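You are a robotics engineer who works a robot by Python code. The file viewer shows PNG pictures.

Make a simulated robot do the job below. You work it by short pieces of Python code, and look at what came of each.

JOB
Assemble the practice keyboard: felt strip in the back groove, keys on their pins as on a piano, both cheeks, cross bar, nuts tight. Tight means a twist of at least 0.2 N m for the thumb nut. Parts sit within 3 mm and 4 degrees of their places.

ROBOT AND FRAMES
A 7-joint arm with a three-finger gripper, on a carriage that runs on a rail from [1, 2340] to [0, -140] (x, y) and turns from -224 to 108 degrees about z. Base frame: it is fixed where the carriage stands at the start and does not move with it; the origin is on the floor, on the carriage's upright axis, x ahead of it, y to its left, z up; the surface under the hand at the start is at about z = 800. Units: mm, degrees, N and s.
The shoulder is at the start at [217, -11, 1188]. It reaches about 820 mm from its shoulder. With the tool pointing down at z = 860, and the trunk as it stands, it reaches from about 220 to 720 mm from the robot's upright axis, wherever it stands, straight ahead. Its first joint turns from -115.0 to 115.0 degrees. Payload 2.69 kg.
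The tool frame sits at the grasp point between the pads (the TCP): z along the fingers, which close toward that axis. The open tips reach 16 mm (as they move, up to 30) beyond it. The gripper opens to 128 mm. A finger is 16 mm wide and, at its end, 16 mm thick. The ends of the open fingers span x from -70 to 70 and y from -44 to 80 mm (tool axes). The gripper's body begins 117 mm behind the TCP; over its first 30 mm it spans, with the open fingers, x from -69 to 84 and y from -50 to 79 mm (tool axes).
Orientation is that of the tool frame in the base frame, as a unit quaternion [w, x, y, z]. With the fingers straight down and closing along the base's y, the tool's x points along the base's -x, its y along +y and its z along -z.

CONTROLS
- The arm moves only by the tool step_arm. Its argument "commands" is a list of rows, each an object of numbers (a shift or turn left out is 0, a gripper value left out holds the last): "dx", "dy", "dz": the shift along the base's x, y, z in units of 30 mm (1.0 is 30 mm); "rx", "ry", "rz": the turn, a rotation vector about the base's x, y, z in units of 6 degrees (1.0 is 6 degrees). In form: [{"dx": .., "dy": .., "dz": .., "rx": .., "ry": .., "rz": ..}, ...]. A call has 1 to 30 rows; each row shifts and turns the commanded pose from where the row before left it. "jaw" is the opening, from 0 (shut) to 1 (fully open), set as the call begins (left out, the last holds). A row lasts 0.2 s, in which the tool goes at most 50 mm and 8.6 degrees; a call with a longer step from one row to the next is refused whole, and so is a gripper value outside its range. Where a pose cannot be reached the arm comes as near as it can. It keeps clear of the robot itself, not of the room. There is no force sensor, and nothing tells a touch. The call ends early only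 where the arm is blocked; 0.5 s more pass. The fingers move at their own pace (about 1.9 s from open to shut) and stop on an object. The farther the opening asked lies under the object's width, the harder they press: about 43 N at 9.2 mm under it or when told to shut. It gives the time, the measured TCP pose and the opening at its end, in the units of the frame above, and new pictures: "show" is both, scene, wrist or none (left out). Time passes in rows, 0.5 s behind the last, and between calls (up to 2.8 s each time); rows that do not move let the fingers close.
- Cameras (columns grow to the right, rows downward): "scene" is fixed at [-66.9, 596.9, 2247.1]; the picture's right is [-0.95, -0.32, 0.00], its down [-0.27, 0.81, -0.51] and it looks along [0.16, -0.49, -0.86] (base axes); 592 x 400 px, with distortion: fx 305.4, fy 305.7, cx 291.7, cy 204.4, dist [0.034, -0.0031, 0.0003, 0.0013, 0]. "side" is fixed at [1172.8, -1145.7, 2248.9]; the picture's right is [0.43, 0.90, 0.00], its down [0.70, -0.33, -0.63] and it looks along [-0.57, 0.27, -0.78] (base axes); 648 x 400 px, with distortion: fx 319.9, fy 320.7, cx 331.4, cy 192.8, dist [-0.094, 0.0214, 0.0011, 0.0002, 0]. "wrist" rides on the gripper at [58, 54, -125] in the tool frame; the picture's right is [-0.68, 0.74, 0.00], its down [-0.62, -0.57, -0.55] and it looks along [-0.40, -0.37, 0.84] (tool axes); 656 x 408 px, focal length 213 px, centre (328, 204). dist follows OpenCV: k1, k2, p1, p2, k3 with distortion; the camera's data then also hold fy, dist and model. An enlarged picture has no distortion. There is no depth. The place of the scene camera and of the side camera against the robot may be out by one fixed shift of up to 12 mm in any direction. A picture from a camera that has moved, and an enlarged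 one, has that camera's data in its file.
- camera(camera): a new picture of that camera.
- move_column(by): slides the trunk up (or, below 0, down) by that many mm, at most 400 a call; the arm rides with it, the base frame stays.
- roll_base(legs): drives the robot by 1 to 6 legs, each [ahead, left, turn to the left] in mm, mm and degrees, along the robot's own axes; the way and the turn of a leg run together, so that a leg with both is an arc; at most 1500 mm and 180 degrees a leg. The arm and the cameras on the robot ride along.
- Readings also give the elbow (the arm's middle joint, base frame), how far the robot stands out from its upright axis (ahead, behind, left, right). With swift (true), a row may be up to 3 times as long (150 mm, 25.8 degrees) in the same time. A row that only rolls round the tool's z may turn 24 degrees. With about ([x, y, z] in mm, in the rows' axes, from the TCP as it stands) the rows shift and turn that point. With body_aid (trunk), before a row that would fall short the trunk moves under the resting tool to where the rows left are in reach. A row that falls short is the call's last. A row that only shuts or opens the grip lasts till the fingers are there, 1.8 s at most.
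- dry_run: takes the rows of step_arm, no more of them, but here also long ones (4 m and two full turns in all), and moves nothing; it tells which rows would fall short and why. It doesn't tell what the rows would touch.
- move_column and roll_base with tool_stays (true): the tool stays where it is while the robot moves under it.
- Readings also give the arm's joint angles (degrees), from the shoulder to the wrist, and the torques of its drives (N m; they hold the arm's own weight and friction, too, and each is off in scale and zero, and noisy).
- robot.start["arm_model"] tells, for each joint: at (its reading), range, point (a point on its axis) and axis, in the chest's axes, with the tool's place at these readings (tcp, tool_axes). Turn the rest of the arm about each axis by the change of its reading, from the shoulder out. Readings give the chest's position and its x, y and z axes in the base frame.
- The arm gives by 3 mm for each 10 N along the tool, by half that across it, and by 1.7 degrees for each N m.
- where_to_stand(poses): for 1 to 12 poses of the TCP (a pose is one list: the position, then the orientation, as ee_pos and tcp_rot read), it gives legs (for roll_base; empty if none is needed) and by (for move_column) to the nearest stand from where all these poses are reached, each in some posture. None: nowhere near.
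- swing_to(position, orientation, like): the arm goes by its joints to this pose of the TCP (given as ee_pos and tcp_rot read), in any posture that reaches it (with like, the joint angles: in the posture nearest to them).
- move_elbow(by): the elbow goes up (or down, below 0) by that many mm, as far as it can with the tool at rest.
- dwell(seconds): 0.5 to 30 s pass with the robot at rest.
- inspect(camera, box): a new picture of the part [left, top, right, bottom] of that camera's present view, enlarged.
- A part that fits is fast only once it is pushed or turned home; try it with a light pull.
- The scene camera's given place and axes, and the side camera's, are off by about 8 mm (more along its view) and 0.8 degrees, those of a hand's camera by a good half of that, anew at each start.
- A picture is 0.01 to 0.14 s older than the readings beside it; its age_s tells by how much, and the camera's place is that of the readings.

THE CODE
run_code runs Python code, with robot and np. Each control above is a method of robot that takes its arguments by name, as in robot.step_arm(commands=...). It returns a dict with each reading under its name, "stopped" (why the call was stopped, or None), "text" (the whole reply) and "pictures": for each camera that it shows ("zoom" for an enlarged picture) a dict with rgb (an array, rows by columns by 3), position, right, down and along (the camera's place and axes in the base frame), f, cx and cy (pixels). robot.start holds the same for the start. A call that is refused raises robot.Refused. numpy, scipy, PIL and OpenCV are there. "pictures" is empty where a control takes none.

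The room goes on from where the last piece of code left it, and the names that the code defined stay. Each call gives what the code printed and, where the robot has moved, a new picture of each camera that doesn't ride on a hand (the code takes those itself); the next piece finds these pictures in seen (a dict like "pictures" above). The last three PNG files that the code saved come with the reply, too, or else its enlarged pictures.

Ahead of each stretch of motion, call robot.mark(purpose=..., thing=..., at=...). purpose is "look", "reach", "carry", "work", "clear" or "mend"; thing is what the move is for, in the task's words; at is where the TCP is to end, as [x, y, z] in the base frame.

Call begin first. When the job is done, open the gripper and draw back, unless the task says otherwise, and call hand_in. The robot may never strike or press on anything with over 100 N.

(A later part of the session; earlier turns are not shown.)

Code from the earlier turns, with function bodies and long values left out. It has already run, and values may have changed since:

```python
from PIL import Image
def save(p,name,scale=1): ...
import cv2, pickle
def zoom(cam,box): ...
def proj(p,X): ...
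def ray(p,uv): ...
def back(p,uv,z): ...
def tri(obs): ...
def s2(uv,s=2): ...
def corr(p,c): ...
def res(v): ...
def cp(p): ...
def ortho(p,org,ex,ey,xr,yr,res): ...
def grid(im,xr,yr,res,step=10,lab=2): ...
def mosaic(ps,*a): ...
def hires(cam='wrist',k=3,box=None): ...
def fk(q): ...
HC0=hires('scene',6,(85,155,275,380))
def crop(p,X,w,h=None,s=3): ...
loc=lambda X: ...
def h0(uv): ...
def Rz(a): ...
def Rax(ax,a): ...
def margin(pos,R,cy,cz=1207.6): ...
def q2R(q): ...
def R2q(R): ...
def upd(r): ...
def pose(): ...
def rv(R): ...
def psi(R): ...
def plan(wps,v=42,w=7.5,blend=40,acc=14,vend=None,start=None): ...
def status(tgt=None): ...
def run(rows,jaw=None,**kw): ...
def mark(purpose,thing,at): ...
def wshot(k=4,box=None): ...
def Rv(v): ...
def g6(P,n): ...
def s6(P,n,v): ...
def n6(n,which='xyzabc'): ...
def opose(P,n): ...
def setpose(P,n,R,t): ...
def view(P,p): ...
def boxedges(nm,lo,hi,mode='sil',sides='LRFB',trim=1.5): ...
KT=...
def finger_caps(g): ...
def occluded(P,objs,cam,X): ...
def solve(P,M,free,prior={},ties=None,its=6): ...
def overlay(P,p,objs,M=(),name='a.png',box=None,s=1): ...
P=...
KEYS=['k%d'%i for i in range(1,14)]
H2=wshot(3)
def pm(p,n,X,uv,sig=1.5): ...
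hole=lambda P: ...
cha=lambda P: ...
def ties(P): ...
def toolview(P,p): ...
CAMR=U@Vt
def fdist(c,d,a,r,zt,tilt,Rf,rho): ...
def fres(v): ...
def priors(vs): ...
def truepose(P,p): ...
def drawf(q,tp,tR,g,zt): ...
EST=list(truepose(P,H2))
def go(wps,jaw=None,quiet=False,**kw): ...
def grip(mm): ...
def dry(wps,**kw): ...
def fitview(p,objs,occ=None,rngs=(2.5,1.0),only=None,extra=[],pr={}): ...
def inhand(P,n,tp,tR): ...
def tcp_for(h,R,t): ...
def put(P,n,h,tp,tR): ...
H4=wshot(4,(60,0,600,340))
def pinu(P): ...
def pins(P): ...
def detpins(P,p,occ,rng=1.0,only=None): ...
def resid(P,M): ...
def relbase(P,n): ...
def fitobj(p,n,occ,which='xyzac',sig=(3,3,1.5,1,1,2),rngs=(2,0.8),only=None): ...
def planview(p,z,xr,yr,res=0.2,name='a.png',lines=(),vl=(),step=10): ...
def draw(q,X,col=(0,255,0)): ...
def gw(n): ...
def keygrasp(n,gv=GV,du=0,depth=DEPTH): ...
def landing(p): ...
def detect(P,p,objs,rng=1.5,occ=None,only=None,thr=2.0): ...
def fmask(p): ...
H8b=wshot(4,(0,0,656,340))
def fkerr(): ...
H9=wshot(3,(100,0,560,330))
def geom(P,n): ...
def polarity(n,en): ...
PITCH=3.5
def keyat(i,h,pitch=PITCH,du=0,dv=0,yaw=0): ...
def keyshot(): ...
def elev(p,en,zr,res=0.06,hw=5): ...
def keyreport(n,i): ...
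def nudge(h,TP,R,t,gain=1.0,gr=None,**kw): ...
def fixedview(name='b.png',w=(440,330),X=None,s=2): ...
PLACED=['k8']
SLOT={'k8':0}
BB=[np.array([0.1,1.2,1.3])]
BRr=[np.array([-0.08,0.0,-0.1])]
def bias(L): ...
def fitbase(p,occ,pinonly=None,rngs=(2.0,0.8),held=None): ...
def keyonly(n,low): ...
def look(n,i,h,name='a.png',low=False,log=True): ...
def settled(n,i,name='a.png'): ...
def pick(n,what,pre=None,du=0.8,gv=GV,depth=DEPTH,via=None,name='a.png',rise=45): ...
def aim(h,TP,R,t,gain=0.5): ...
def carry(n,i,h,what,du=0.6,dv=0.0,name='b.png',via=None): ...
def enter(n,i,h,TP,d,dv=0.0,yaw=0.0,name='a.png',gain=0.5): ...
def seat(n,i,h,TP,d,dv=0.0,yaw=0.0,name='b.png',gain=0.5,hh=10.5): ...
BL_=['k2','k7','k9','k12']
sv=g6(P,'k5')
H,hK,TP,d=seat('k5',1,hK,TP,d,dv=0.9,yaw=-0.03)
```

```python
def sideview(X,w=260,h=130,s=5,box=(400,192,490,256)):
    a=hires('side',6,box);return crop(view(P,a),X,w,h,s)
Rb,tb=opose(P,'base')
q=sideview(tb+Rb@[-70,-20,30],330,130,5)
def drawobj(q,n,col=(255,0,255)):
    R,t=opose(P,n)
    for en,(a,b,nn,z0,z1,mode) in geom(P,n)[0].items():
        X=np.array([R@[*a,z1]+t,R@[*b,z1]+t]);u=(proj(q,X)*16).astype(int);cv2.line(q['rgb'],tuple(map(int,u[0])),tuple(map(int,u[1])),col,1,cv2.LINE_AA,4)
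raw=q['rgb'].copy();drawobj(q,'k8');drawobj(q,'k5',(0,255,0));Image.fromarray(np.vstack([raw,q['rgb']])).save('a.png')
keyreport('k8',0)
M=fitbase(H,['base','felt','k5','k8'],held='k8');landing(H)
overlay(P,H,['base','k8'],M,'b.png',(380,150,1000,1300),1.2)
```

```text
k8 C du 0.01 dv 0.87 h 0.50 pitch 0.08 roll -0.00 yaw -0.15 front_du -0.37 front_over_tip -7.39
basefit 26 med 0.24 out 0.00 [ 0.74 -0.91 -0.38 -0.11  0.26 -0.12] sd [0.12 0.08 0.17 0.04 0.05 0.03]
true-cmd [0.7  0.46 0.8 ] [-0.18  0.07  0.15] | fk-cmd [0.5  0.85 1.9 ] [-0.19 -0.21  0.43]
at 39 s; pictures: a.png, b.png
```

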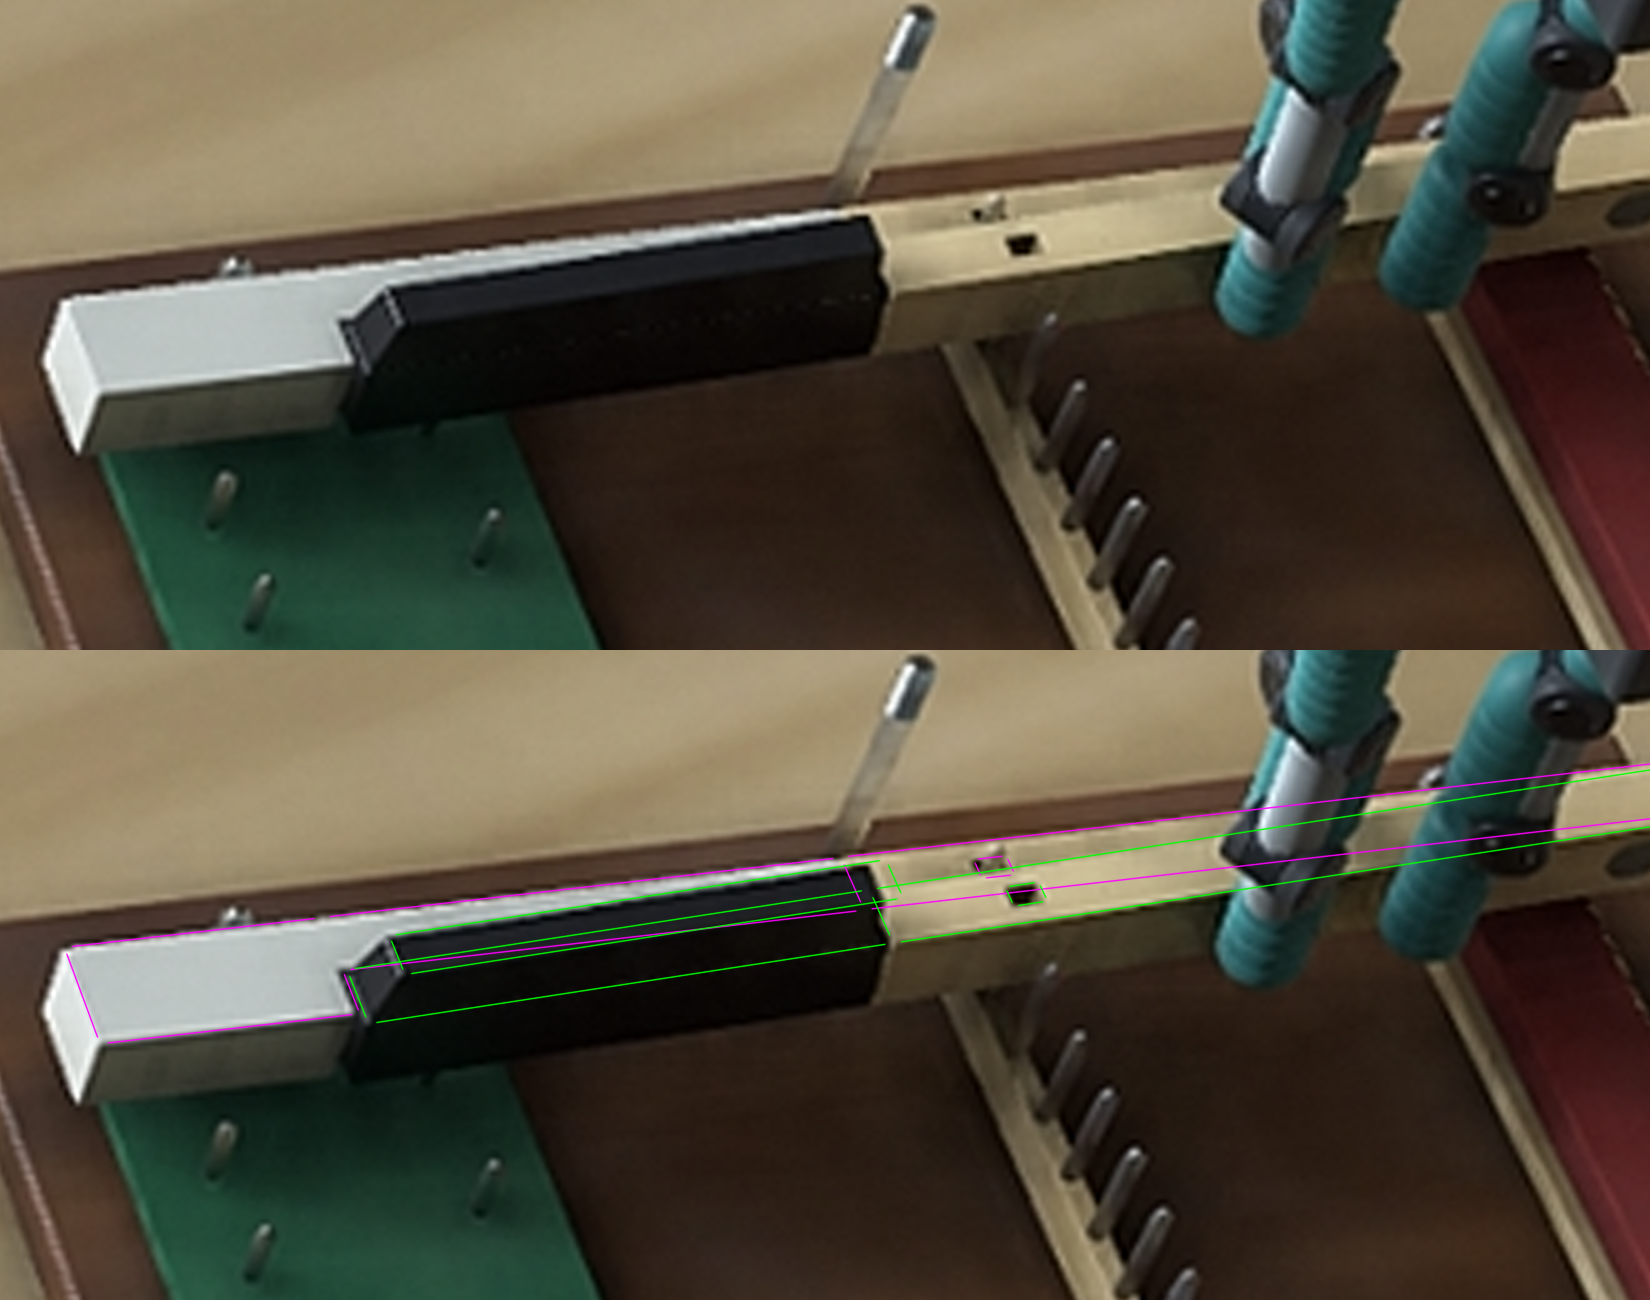

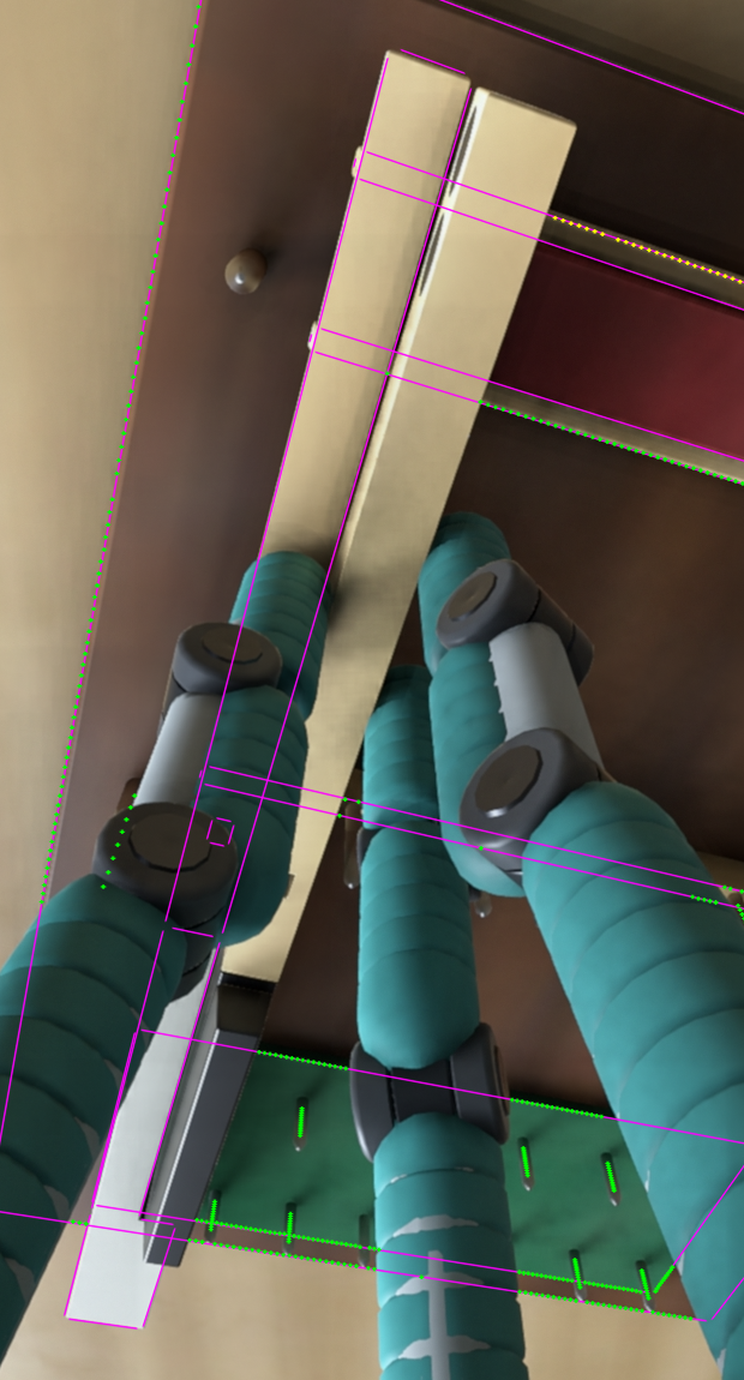

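```python
src5=r'''
def fmask(p):
    if p['cam']!='wrist' or 'tcp' not in p: return None
    if 'fm3' in p: return p['fm3']
    h,w=p['rgb'].shape[:2];s=4
    im=cv2.resize(p['rgb'],(w//s,h//s),interpolation=cv2.INTER_AREA).astype(float)
    teal=((im[...,2]>0.88*im[...,1])&(im[...,1]>1.45*im[...,0]+4)&(im[...,2]>1.45*im[...,0]+4)).astype(np.uint8)
    teal=cv2.morphologyEx(teal,cv2.MORPH_OPEN,np.ones((3,3),np.uint8))
    nl,lab,st,_=cv2.connectedComponentsWithStats(teal)
    teal=np.isin(lab,[i for i in range(1,nl) if st[i,4]>60]).astype(np.uint8)
    teal=cv2.morphologyEx(teal,cv2.MORPH_CLOSE,np.ones((5,5),np.uint8))
    g=p['read']['grip_width'] if p.get('read') else 128.1
    q=toolview(P,p);r=g/2+8;zt=30-76+np.sqrt(76**2-(r-28)**2)
    an=np.linspace(0,2*np.pi,16)
    for a in(90,-30,210):
        e=np.array([np.cos(np.radians(a)),np.sin(np.radians(a)),0]);t=np.array([-e[1],e[0],0]);z=np.array([0,0,1.])
        K=[]
        for dr,dz,rad,hw in KN:
            c=e*(r+dr)+z*(zt+dz);X=np.vstack([c+s_*hw*t+rad*(np.outer(np.cos(an),e)+np.outer(np.sin(an),z)) for s_ in(-1,1)])
            K.append(c)
            cv2.fillConvexPoly(teal,cv2.convexHull((proj(q,X)/s).astype(np.int32)),1)
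        X=np.vstack([c+8*(np.outer(np.cos(an),e)+np.outer(np.sin(an),t)) for c in K]);cv2.fillConvexPoly(teal,cv2.convexHull((proj(q,X)/s).astype(np.int32)),1)
    p['fm3']=cv2.dilate(teal,np.ones((3,3),np.uint8));return p['fm3']
def viewprior(p):
    A=np.stack([p['right'],p['down'],p['along']],1);Rp=A@CAMR.T;U,_,Vt=np.linalg.svd(Rp);Rp=U@Vt
    Rc=np.array(p['read']['chest axes']).T
    fp,fR=fk(p['read']['joint angles']);fR=Rz(HEAD-0.18)@fR
    m=(0*rv(Rp@Rp.T)+rv(p['tcp'][1]@Rp.T)+2*rv(fR@Rp.T))/4
    pr={k:(0,0.7) for k in n6(p['id'],'xyz')};pr.update({k:(x,0.045) for k,x in zip(n6(p['id'],'abc'),m)});return pr
def fitbase(p,occ,pinonly=None,rngs=(2.0,0.8),held=None):
    prior=viewprior(p);fr=n6(p['id'])
    ks=[k for k in PLACED if k!=held and k in occ]
    for k in ks:
        for nm,s in zip(n6(k,'xyc'),(0.35,0.5,0.15)):prior[nm]=(P[nm],s);fr.append(nm)
    ok=lambda n,en:not(en.startswith('hole') or en.startswith('rid') or en.startswith('blk'))
    for j,rng in enumerate(rngs):
        M=detect(P,p,['base'],rng,occ=occ)+detpins(P,p,occ,min(rng,1.4),pinonly)
        if ks and (j>0 or len(ks)>7): M+=detect(P,p,ks,0.9,occ=occ,only=ok)
        r,sd=solve(P,M,fr,prior)
    print('basefit',len(M),'med %.2f out %.2f'%(np.median(abs(r)),np.mean(abs(r)>3)),g6(P,p['id']).round(2),'rot prior',np.round([prior[k][0] for k in n6(p['id'],'abc')],2),'sd',np.round([sd[k] for k in n6(p['id'],'xyz')],2))
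    return M
'''
exec(src5);HEAD=0.;KN=[(9,-37,8.5,10.5),(9,-69,9,11)]
P['br']=33.
_geom1=geom if '_geom1' not in globals() else _geom1
def geom(P,n):
    E,B=_geom1(P,n)
    if KT.get(n)=='b':E.update(boxedges('rid',(-P['bt'],-P['bf'],P['Hk']),(P['bt'],-P['br'],P['Hk']+P['bh']),'top','LRFB',1.2))
    return E,B
sv=g6(P,'k5');s6(P,'k5',[494.76,285.1,P['tz'],0,0,-89.93])
for rng in(1.5,0.7):
    Mr=sum([detect(P,p,BL_,rng,occ=[k for k in KEYS if k!='k8'],only=lambda n,en:en.startswith('rid')) for p in(HC0,H8b,H9,H2,H4)],[])
    r,sd=solve(P,Mr,['bt','bh','bf','br']);print(len(Mr),np.median(abs(r)),[round(P[k],2) for k in('bt','bh','bf','br')])
s6(P,'k5',sv)
mark('clear','key C sharp',EST[0]+[0,0,40])
grip(35)
H,TP,d=settled('k5',1);keyreport('k8',0)
m=cv2.resize(fmask(H),H['rgb'].shape[1::-1],interpolation=cv2.INTER_NEAREST);im=H['rgb'].copy();cs,_=cv2.findContours(m,cv2.RETR_LIST,cv2.CHAIN_APPROX_SIMPLE);cv2.drawContours(im,cs,-1,(255,255,0),2);save({'rgb':im},'b.png',0.6)
```

```text
44 0.8656581284138647 [4.49, 11.98, 123.17, 31.55]
46 0.7637297316056506 [4.46, 12.02, 123.13, 31.48]
t 39.8 pos [532.  -97.9 879.7] psi -47.13 tilt [0.0288 0.0659] grip 35.1 q [12.2, 26.8, 55.0, 94.9, -1.8, 36.4, -7.7] tq [0.95, 1.26, -12.86, -3.11, -0.05, 0.22, 0.01] stopped None err [-1.5   1.43  1.69] [-0.07 -0.28  0.33]
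basefit 33 med 0.38 out 0.00 [ 0.58 -0.79 -0.46 -0.01 -0.   -0.07] rot prior [-0.03 -0.01 -0.01] sd [0.1  0.07 0.11]
true-cmd [0.68 0.26 1.25] [-0.09 -0.26  0.2 ] | fk-cmd [1.   0.6  2.18] [-0.14 -0.27  0.4 ]
k5 fit 6 med 0.07 max 0.3 moved [-0.23  0.36 -0.49  0.14  0.    0.17] sd [0.08 0.1  0.15 0.41 0.09]
k5 C# du -0.15 dv 0.58 h -0.04 pitch 0.19 roll -0.00 yaw 0.17 front_du 0.16 front_over_tip -8.09
k8 C du -0.43 dv 0.29 h 0.50 pitch 0.08 roll 0.00 yaw -0.04 front_du -0.52 front_over_tip -7.39
at 40 s; pictures: scene, side, a.png, b.png
```

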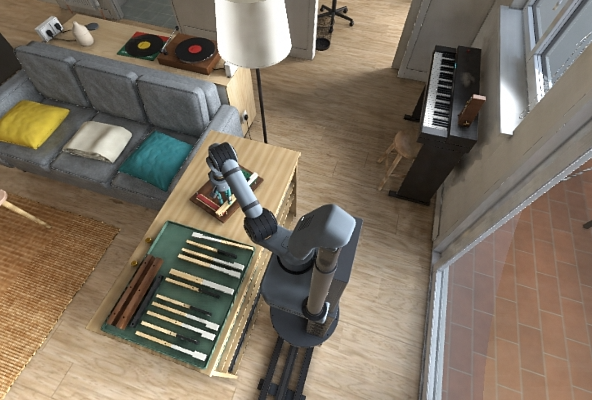

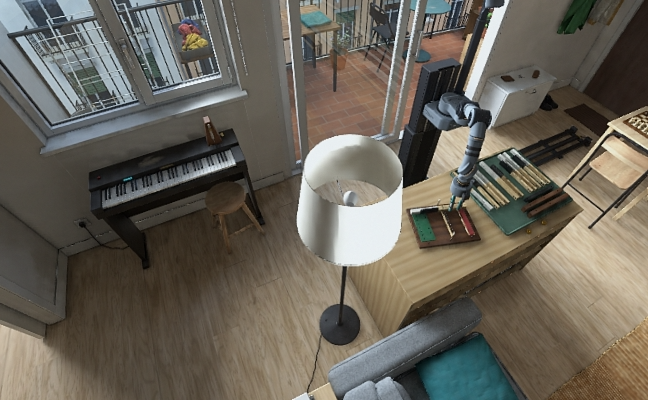

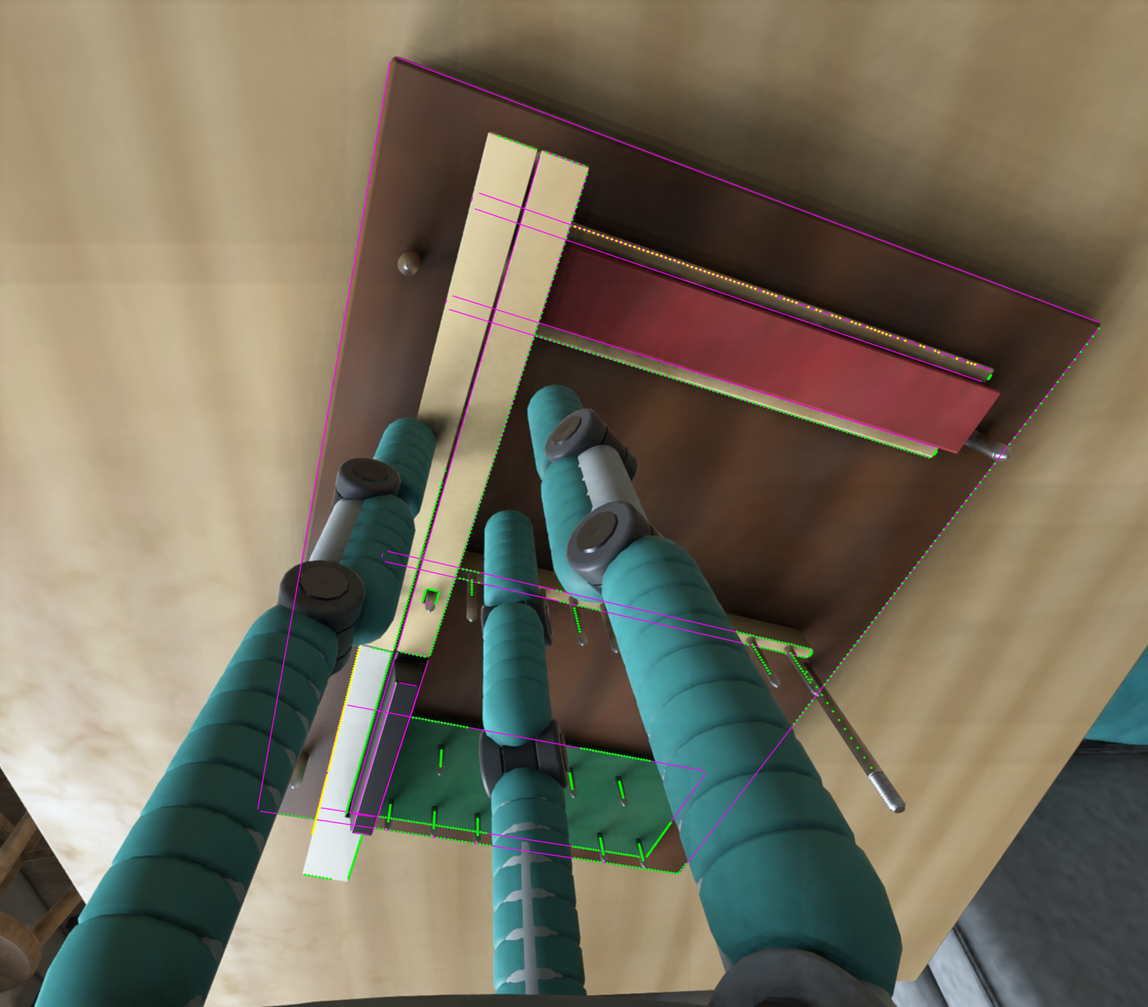

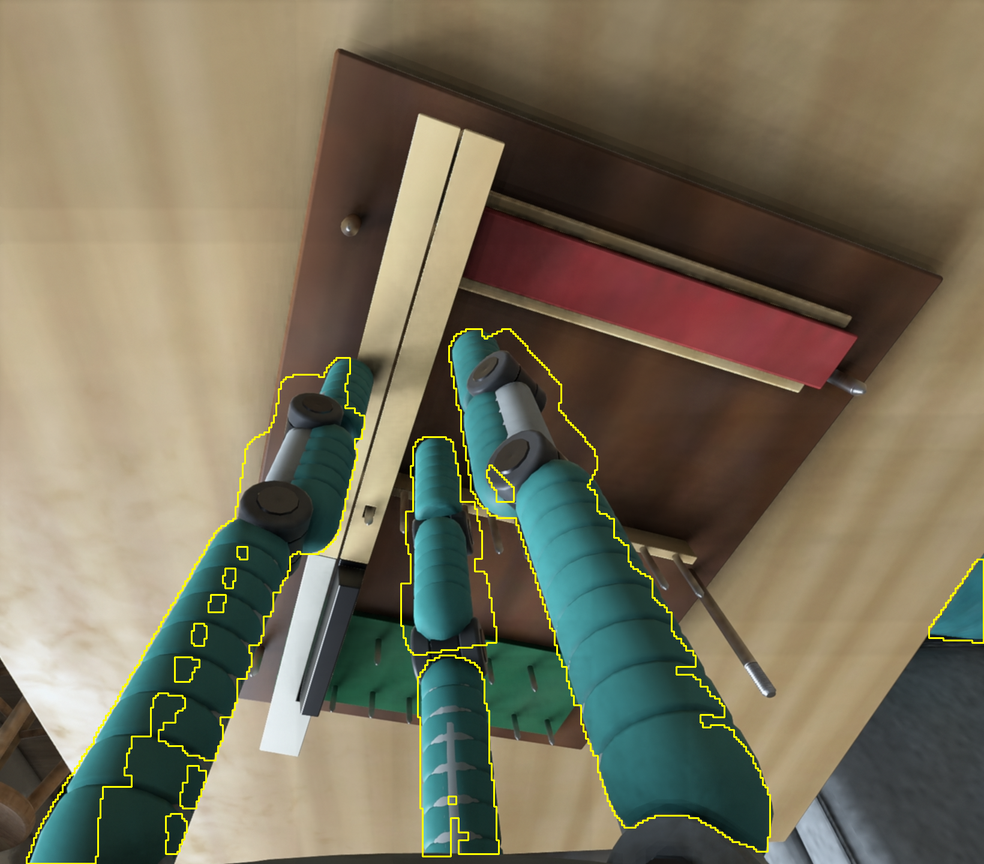

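```python
KN=[(5.5,-38,8,10),(5,-71.5,9,11)]
_fm=fmask if '_fm' not in globals() else _fm
def fmask(p):
    if p['cam']!='wrist' or 'tcp' not in p: return None
    if 'fm4' in p:return p['fm4']
    p.pop('fm3',None);m=_fm(p).copy();g=p['read']['grip_width'] if p.get('read') else 128.1
    q=toolview(P,p);r=g/2+8;zt=30-76+np.sqrt(76**2-(r-28)**2);an=np.linspace(0,2*np.pi,16)
    for a in(90,-30,210):
        e=np.array([np.cos(np.radians(a)),np.sin(np.radians(a)),0]);t=np.array([-e[1],e[0],0]);z=np.array([0,0,1.])
        ring=lambda c,rad:c+rad*(np.outer(np.cos(an),e)+np.outer(np.sin(an),t))
        for A,B,rad in((e*r+z*(zt-1),e*r+z*(zt-62),7.6),(e*(r+4)+z*(zt-74),e*33+z*-108,7.0)):
            cv2.fillConvexPoly(m,cv2.convexHull((proj(q,np.vstack([ring(A,rad),ring(B,rad)]))/4).astype(np.int32)),1)
    p['fm4']=m;return m
def commit(n,i,p):
    x=relbase(P,n);setpose(P,n,*keyat(i,0.35,0.05,du=x[0]-pinu(P)[i],dv=x[1]-P['pv']-P['dpv'],yaw=x[5]))
    PLACED.append(n);SLOT[n]=i
commit('k5',1,H)
hK=pick('k4','key D',du=0.3);hK0=hK
H,hK,TP,d=carry('k4',2,hK,'key D',du=0.9,dv=-0.2)
m=cv2.resize(fmask(H),H['rgb'].shape[1::-1],interpolation=cv2.INTER_NEAREST);im=H['rgb'].copy();cs,_=cv2.findContours(m,cv2.RETR_LIST,cv2.CHAIN_APPROX_SIMPLE);cv2.drawContours(im,cs,-1,(255,255,0),2);save({'rgb':im},'c.png',0.5)
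```

```text
18 rows t 43.9 pos [552.6 238.8 846.1] psi -119.74 tilt [-0.0035 -0.002 ] grip 35.1 q [-33.2, 35.8, 56.1, 106.4, -5.2, 20.3, 112.0] tq [0.06, 1.7, -13.02, -1.83, -0.05, -0.07, 0.01] stopped None err [-0.87 -0.21  0.33] [-0.11  0.2   0.2 ]
t 44.6 pos [552.4 238.8 846.1] psi -119.74 tilt [-0.0007 -0.0027] grip 25.8 q [-33.2, 35.9, 56.1, 106.5, -5.2, 20.2, 112.1] tq [0.51, 1.46, -12.72, -2.31, -0.02, -0.01, -0.04] stopped None err [-1.07 -0.21  0.33] [-0.16  0.04  0.2 ]
expected grip 25.5
fit 42 med 0.32 out 0.00 [-0.36  1.02 -0.77 -0.07  0.    0.03]
true-cmd [-1.47 -0.4   0.06] [-0.05  0.07  0.09] | fk-cmd [-1.64 -0.43  0.9 ] [-0.03  0.07  0.17]
k4 fit 12 med 0.27 max 1.9 moved [-0.23  0.04  0.    0.    0.    0.12] sd [0.09 0.05 0.03]
in hand [-24.04 -52.41  38.04] [ -5.35 -57.46 -37.97]
18 rows t 48.8 pos [ 547.4 -103.1  898.2] psi -47.28 tilt [0.0056 0.0128] grip 24.8 q [12.6, 23.3, 53.2, 92.2, -9.2, 40.5, -0.3] tq [0.92, 0.98, -14.15, -3.83, 0.0, 0.13, -0.01] stopped None err [-2.13  0.87  1.08] [ 0.21 -0.06  0.19]
basefit 28 med 0.36 out 0.00 [ 0.4  -0.67 -0.17  0.01 -0.02 -0.18] rot prior [-0.03  0.02 -0.02] sd [0.11 0.08 0.15]
true-cmd [-1.54  0.24  2.24] [ 0.27 -0.03  0.06] | fk-cmd [-1.3   1.34  2.47] [0.22 0.06 0.41]
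k4 fit 14 med 0.69 max 1.6 moved [-0.14  0.18  0.27  0.08  0.   -0.07] sd [0.05 0.1  0.13 0.05 0.02]
k4 D du -1.11 dv -1.26 h 32.41 pitch 1.00 roll 0.00 yaw -0.04 front_du -1.18 front_over_tip 22.02
at 49 s; pictures: scene, side, a.png, b.png, c.png
```

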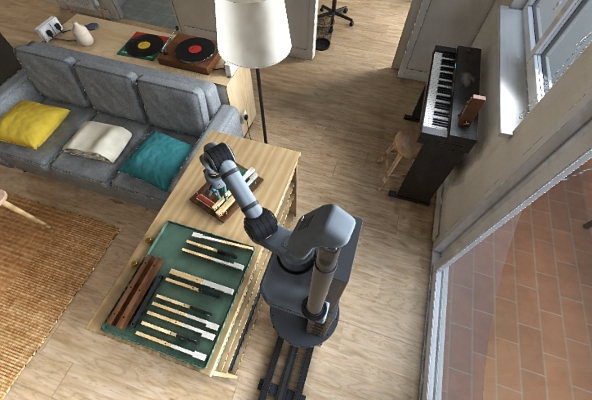

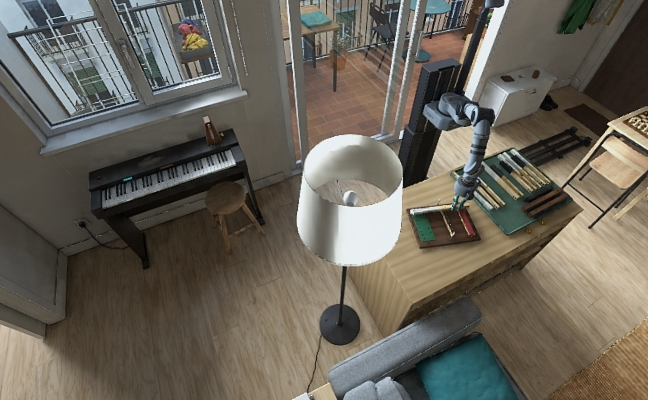

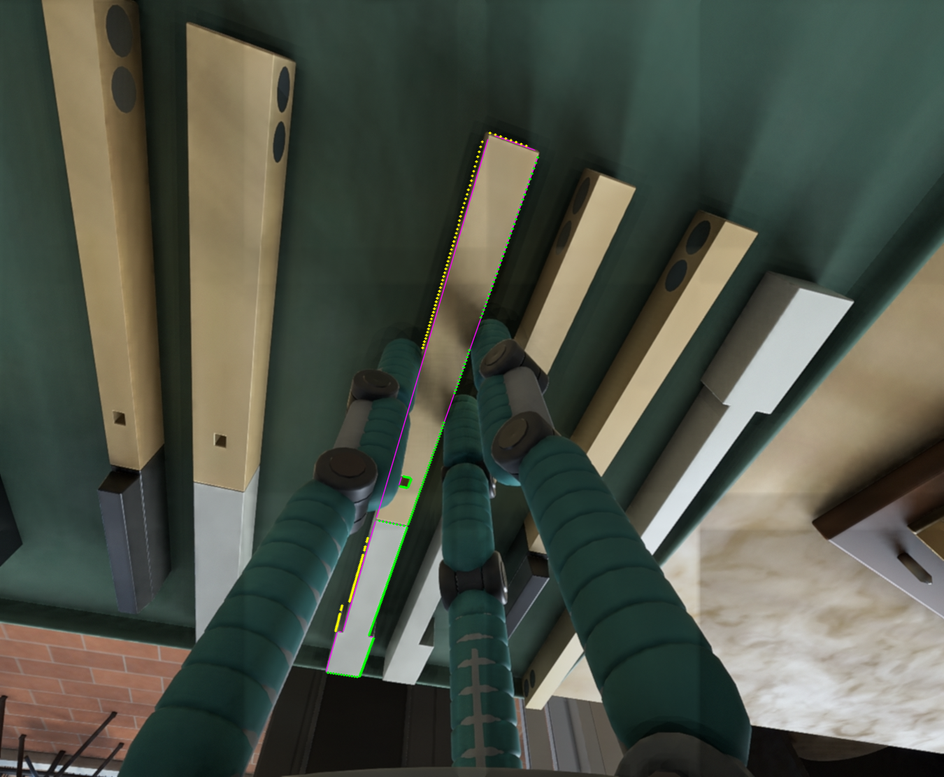

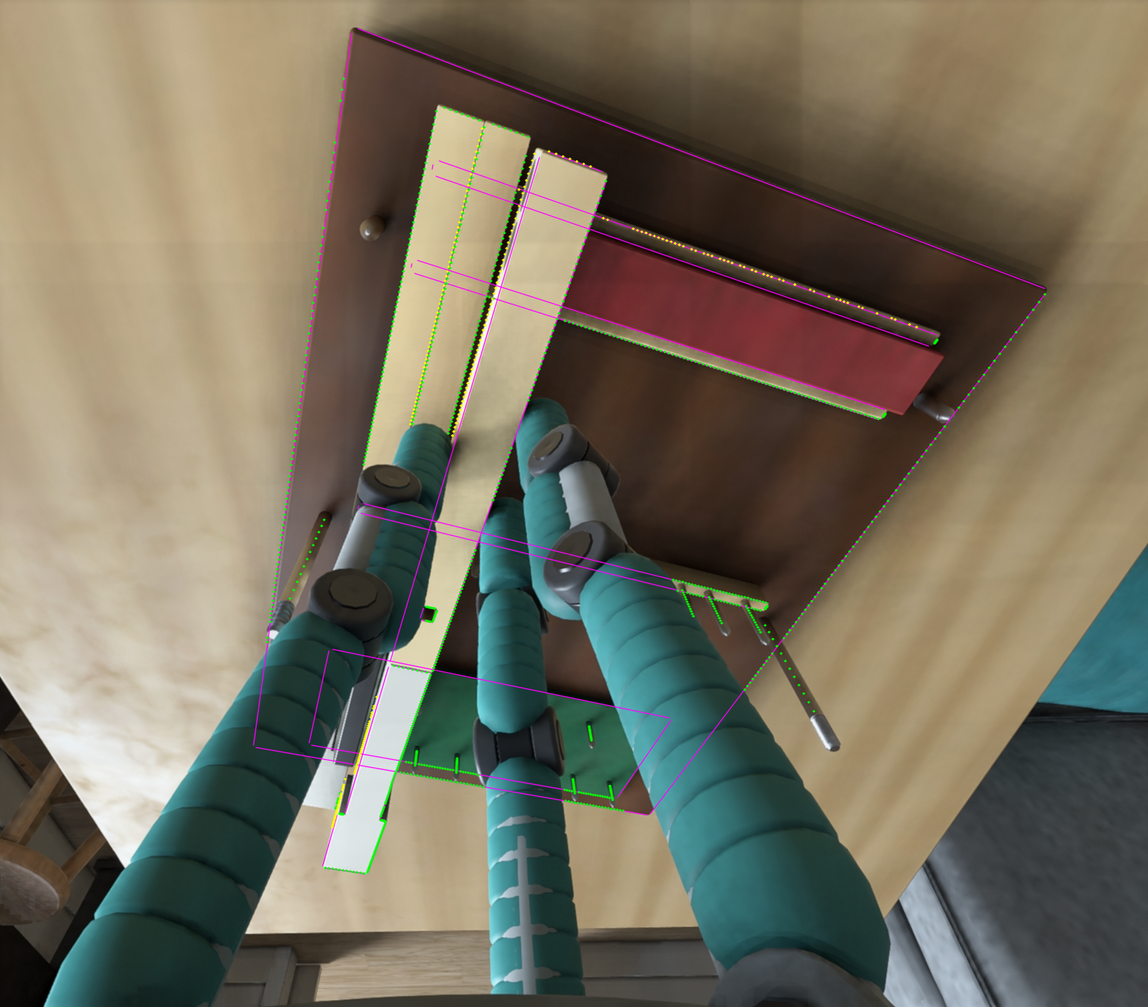

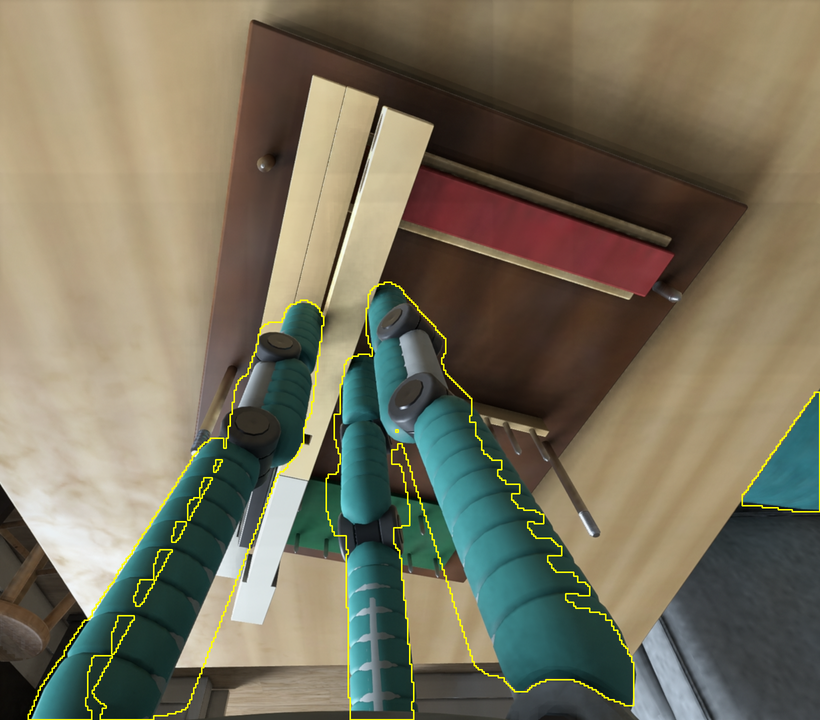

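```python
def fmask(p):
    if p['cam']!='wrist' or 'tcp' not in p: return None
    if 'fm5' in p:return p['fm5']
    p.pop('fm3',None);m=_fm(p).copy();g=p['read']['grip_width'] if p.get('read') else 128.1
    q=toolview(P,p);r=g/2+8;zt=30-76+np.sqrt(76**2-(r-28)**2);an=np.linspace(0,2*np.pi,16)
    for a in(90,-30,210):
        e=np.array([np.cos(np.radians(a)),np.sin(np.radians(a)),0]);t=np.array([-e[1],e[0],0]);z=np.array([0,0,1.])
        ring=lambda c,rad:c+rad*(np.outer(np.cos(an),e)+np.outer(np.sin(an),t))
        for A,B,rad in((e*r+z*(zt-1),e*r+z*(zt-62),7.6),(e*(r+6)+z*(zt-76),e*41+z*-108,7.0)):
            cv2.fillConvexPoly(m,cv2.convexHull((proj(q,np.vstack([ring(A,rad),ring(B,rad)]))/4).astype(np.int32)),1)
    p['fm5']=m;return m
def centre(n,i,h,TP,d,dv=0.0,yaw=0.0,gain=0.8,name='a.png'):
    go([aim(h,TP,*keyat(i,29.3,0.5,dv=dv,yaw=yaw),gain)],v=3,acc=4)
    return look(n,i,h,name)
H,hK,TP,d=centre('k4',2,hK,TP,d,dv=-0.2)
if abs(d['du'])<0.8 and abs(d['dv'])<1.3:
    H,hK,TP,d=enter('k4',2,hK,TP,d,dv=-0.2,gain=0.8,name='b.png')
for k in PLACED:keyreport(k,SLOT[k])
```

```text
2 rows t 49.6 pos [ 549.9 -103.3  895.3] psi -47.13 tilt [-0.001   0.0026] grip 24.8 q [12.3, 23.1, 54.1, 91.4, -10.3, 40.3, 1.2] tq [0.63, 1.74, -14.37, -3.32, 0.05, -0.06, -0.04] stopped None err [-0.75 -0.22  1.58] [0.05 0.2  0.3 ]
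basefit 30 med 0.23 out 0.03 [ 0.65 -0.26  0.21 -0.04  0.05  0.03] rot prior [-0.06  0.06  0.05] sd [0.09 0.08 0.11]
true-cmd [ 0.2  -0.61  1.26] [0.1  0.22 0.19] | fk-cmd [-0.22  0.26  1.6 ] [0.06 0.28 0.37]
k4 fit 14 med 0.63 max 1.7 moved [-0.    0.03  0.05  0.01  0.   -0.  ] sd [0.05 0.1  0.13 0.05 0.02]
k4 D du 1.63 dv -0.82 h 28.76 pitch 0.34 roll 0.18 yaw 0.13 front_du 2.02 front_over_tip 20.16
k8 C du -0.49 dv 0.34 h 0.50 pitch 0.08 roll 0.00 yaw 0.04 front_du -0.38 front_over_tip -7.39
k5 C# du -0.32 dv 0.57 h 0.35 pitch 0.05 roll -0.00 yaw 0.17 front_du 0.00 front_over_tip -7.43
at 50 s; pictures: scene, side, a.png
```

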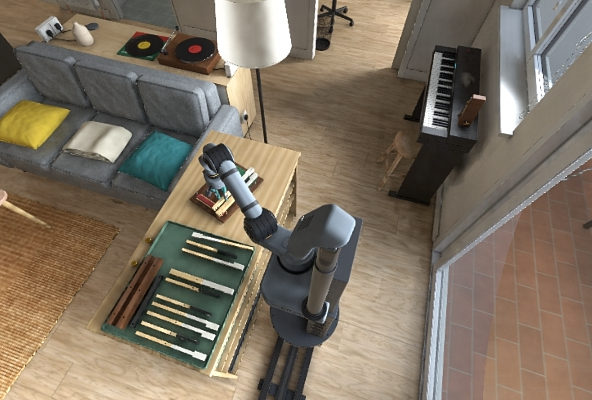

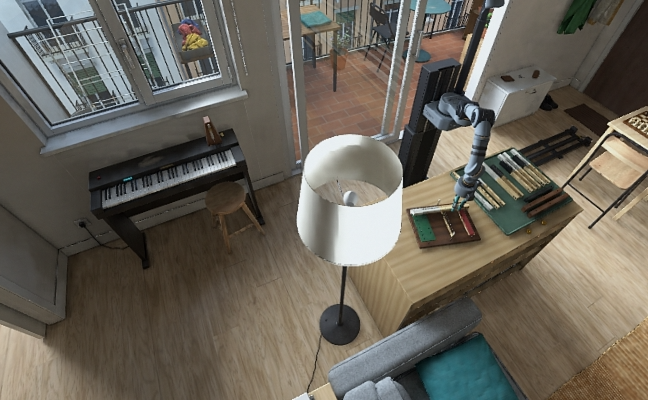

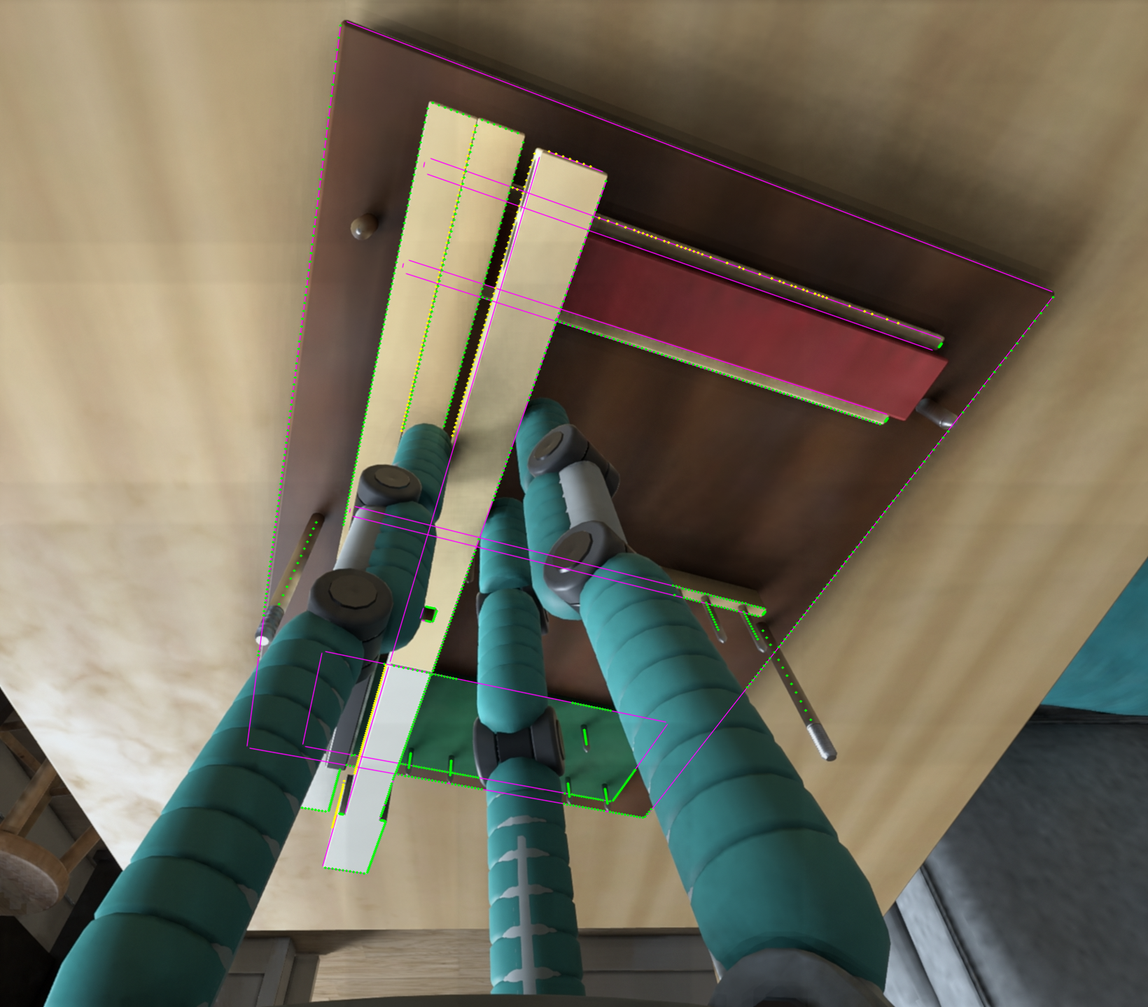

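```python
print(bias(BB),bias(BRr))
H,hK,TP,d=enter('k4',2,hK,TP,d,dv=-0.2,gain=0.3)
```

```text
[0.13468753 0.58090326 1.23572824] [-0.00013956  0.09648824  0.06998178]
t 50.6 pos [ 547.6 -102.   889.6] psi -47.29 tilt [0.0061 0.0039] grip 24.8 q [12.2, 23.5, 54.5, 92.2, -9.0, 38.5, 0.7] tq [0.79, 1.74, -14.31, -3.37, 0.0, -0.11, -0.03] stopped None err [-1.69  0.96  0.84] [-0.05 -0.07  0.2 ]
basefit 30 med 0.26 out 0.00 [ 0.12 -1.07  0.35 -0.07  0.01  0.11] rot prior [-0.08 -0.04  0.12] sd [0.09 0.09 0.11]
true-cmd [0.11 0.49 1.06] [ 0.05 -0.04  0.19] | fk-cmd [0.37 0.99 1.47] [ 0.05 -0.12  0.43]
k4 fit 14 med 0.60 max 1.8 moved [-0.   -0.   -0.02  0.01  0.   -0.01] sd [0.05 0.1  0.13 0.05 0.02]
k4 D du 0.06 dv 0.07 h 23.31 pitch 0.58 roll -0.17 yaw 0.07 front_du 0.29 front_over_tip 14.06
at 51 s; pictures: scene, side, a.png
```

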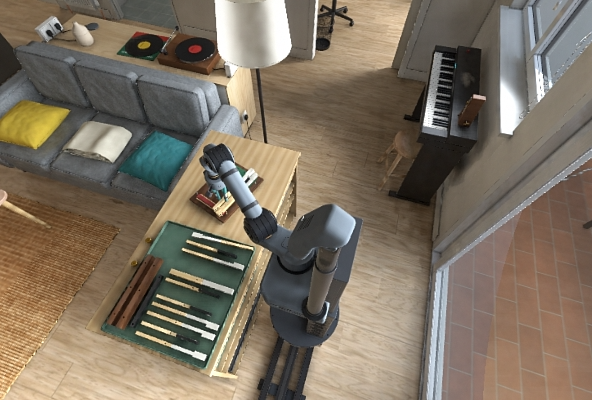

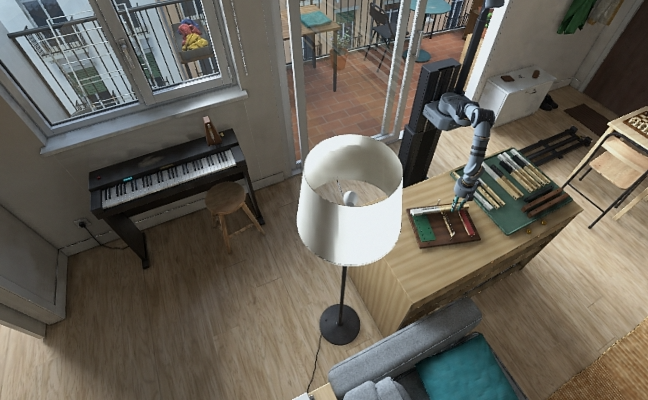

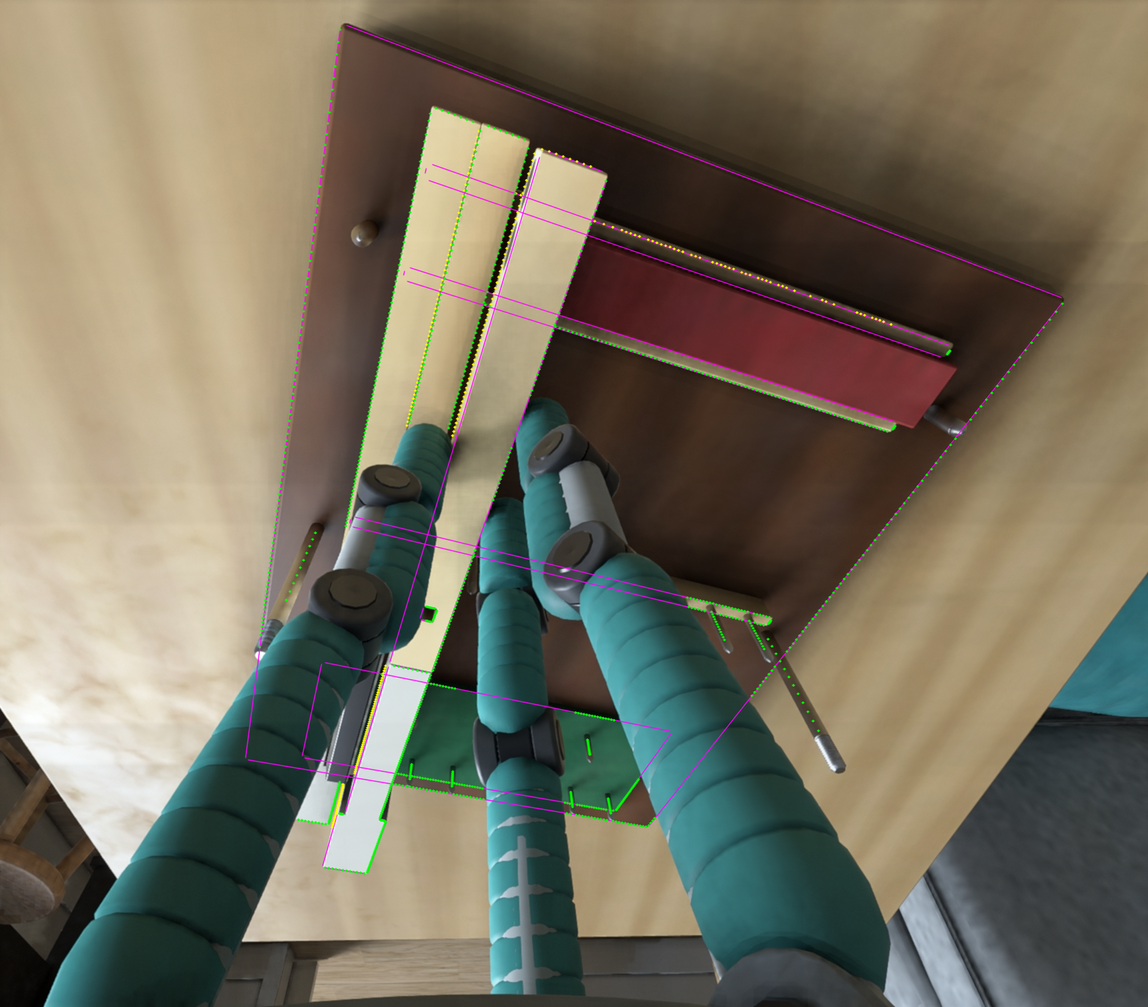

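```python
def finish(n,i,h,TP,d,what,dv,opento,yaw=0.0):
    tip=h[1][2]-29.6;hh=21.4-3.55-tip+0.3
    h0=h;H,h,TP,d=seat(n,i,h,TP,d,dv=dv,yaw=yaw,gain=0.3,hh=hh,name='b.png')
    slip=np.linalg.norm(rv(h[0]@h0[0].T));print('slip %.2f deg'%slip,(h[1]-h0[1]).round(2),'hh %.1f'%hh)
    if not(abs(d['h']-hh)<1.6 and d['front_over_tip']<-2.2 and abs(d['front_du'])<1.0 and slip<0.6):
        print('NOT released');return False,h,TP,d
    mark('clear',what,EST[0]+[0,0,40]);grip(opento)
    H,TP,d=settled(n,i,'c.png')
    ok=abs(d['h']-0.3)<1.0 and abs(d['pitch'])<0.6 and abs(d['du'])<0.9 and abs(d['front_du'])<1.1
    if ok:commit(n,i,H)
    print('seated' if ok else 'NOT seated');return ok,h,TP,d
ok,hK,TP,d=finish('k4',2,hK,TP,d,'key D',-0.1,33,yaw=0.05)
```

```text
6 rows t 52.2 pos [ 549.  -104.   879.2] psi -47.24 tilt [0.023  0.0575] grip 24.8 q [14.5, 22.8, 56.7, 90.4, -4.1, 39.6, -5.3] tq [2.01, 2.71, -13.98, -3.74, -0.53, -0.53, 0.01] stopped None err [0.31 1.13 1.01] [ 0.16 -0.25  0.15]
basefit 32 med 0.28 out 0.00 [ 0.37 -0.84 -0.44 -0.02 -0.11  0.02] rot prior [-0.07 -0.1  -0.01] sd [0.09 0.07 0.1 ]
true-cmd [0.14 0.37 1.27] [ 0.28 -0.16  0.06] | fk-cmd [-0.14  0.25  1.63] [ 0.22 -0.16  0.15]
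k4 fit 11 med 0.60 max 1.1 moved [-0.05 -0.03  0.11 -0.11  0.   -0.04] sd [0.05 0.1  0.14 0.05 0.03]
k4 D du 0.04 dv -0.07 h 9.92 pitch 3.70 roll -0.11 yaw -0.05 front_du -0.05 front_over_tip -7.78
slip 0.12 deg [ 0.02 -0.05 -0.12] hh 10.0
t 52.9 pos [ 547.7 -106.1  878.7] psi -47.39 tilt [0.0213 0.0584] grip 32.6 q [14.6, 22.8, 56.7, 90.4, -4.2, 39.6, -5.4] tq [-0.13, 1.33, -14.03, -3.03, 0.01, 0.12, 0.05] stopped None err [-0.99 -0.97  0.51] [ 0.21 -0.15 -0.  ]
basefit 31 med 0.26 out 0.00 [-0.03 -0.51 -1.42  0.01  0.04  0.06] rot prior [-0.04  0.04  0.08] sd [0.09 0.07 0.1 ]
true-cmd [-0.58 -1.83  1.16] [ 0.25 -0.15 -0.01] | fk-cmd [-0.8  -0.8   1.61] [ 0.17 -0.13  0.23]
k4 fit 11 med 0.83 max 2.4 moved [ 0.22  0.05  0.3   0.04  0.   -0.09] sd [0.05 0.09 0.15 0.06 0.03]
k4 D du 0.24 dv 0.42 h 0.75 pitch 0.09 roll 0.00 yaw -0.09 front_du 0.02 front_over_tip -7.19
seated
at 53 s; pictures: scene, side, b.png, c.png
```

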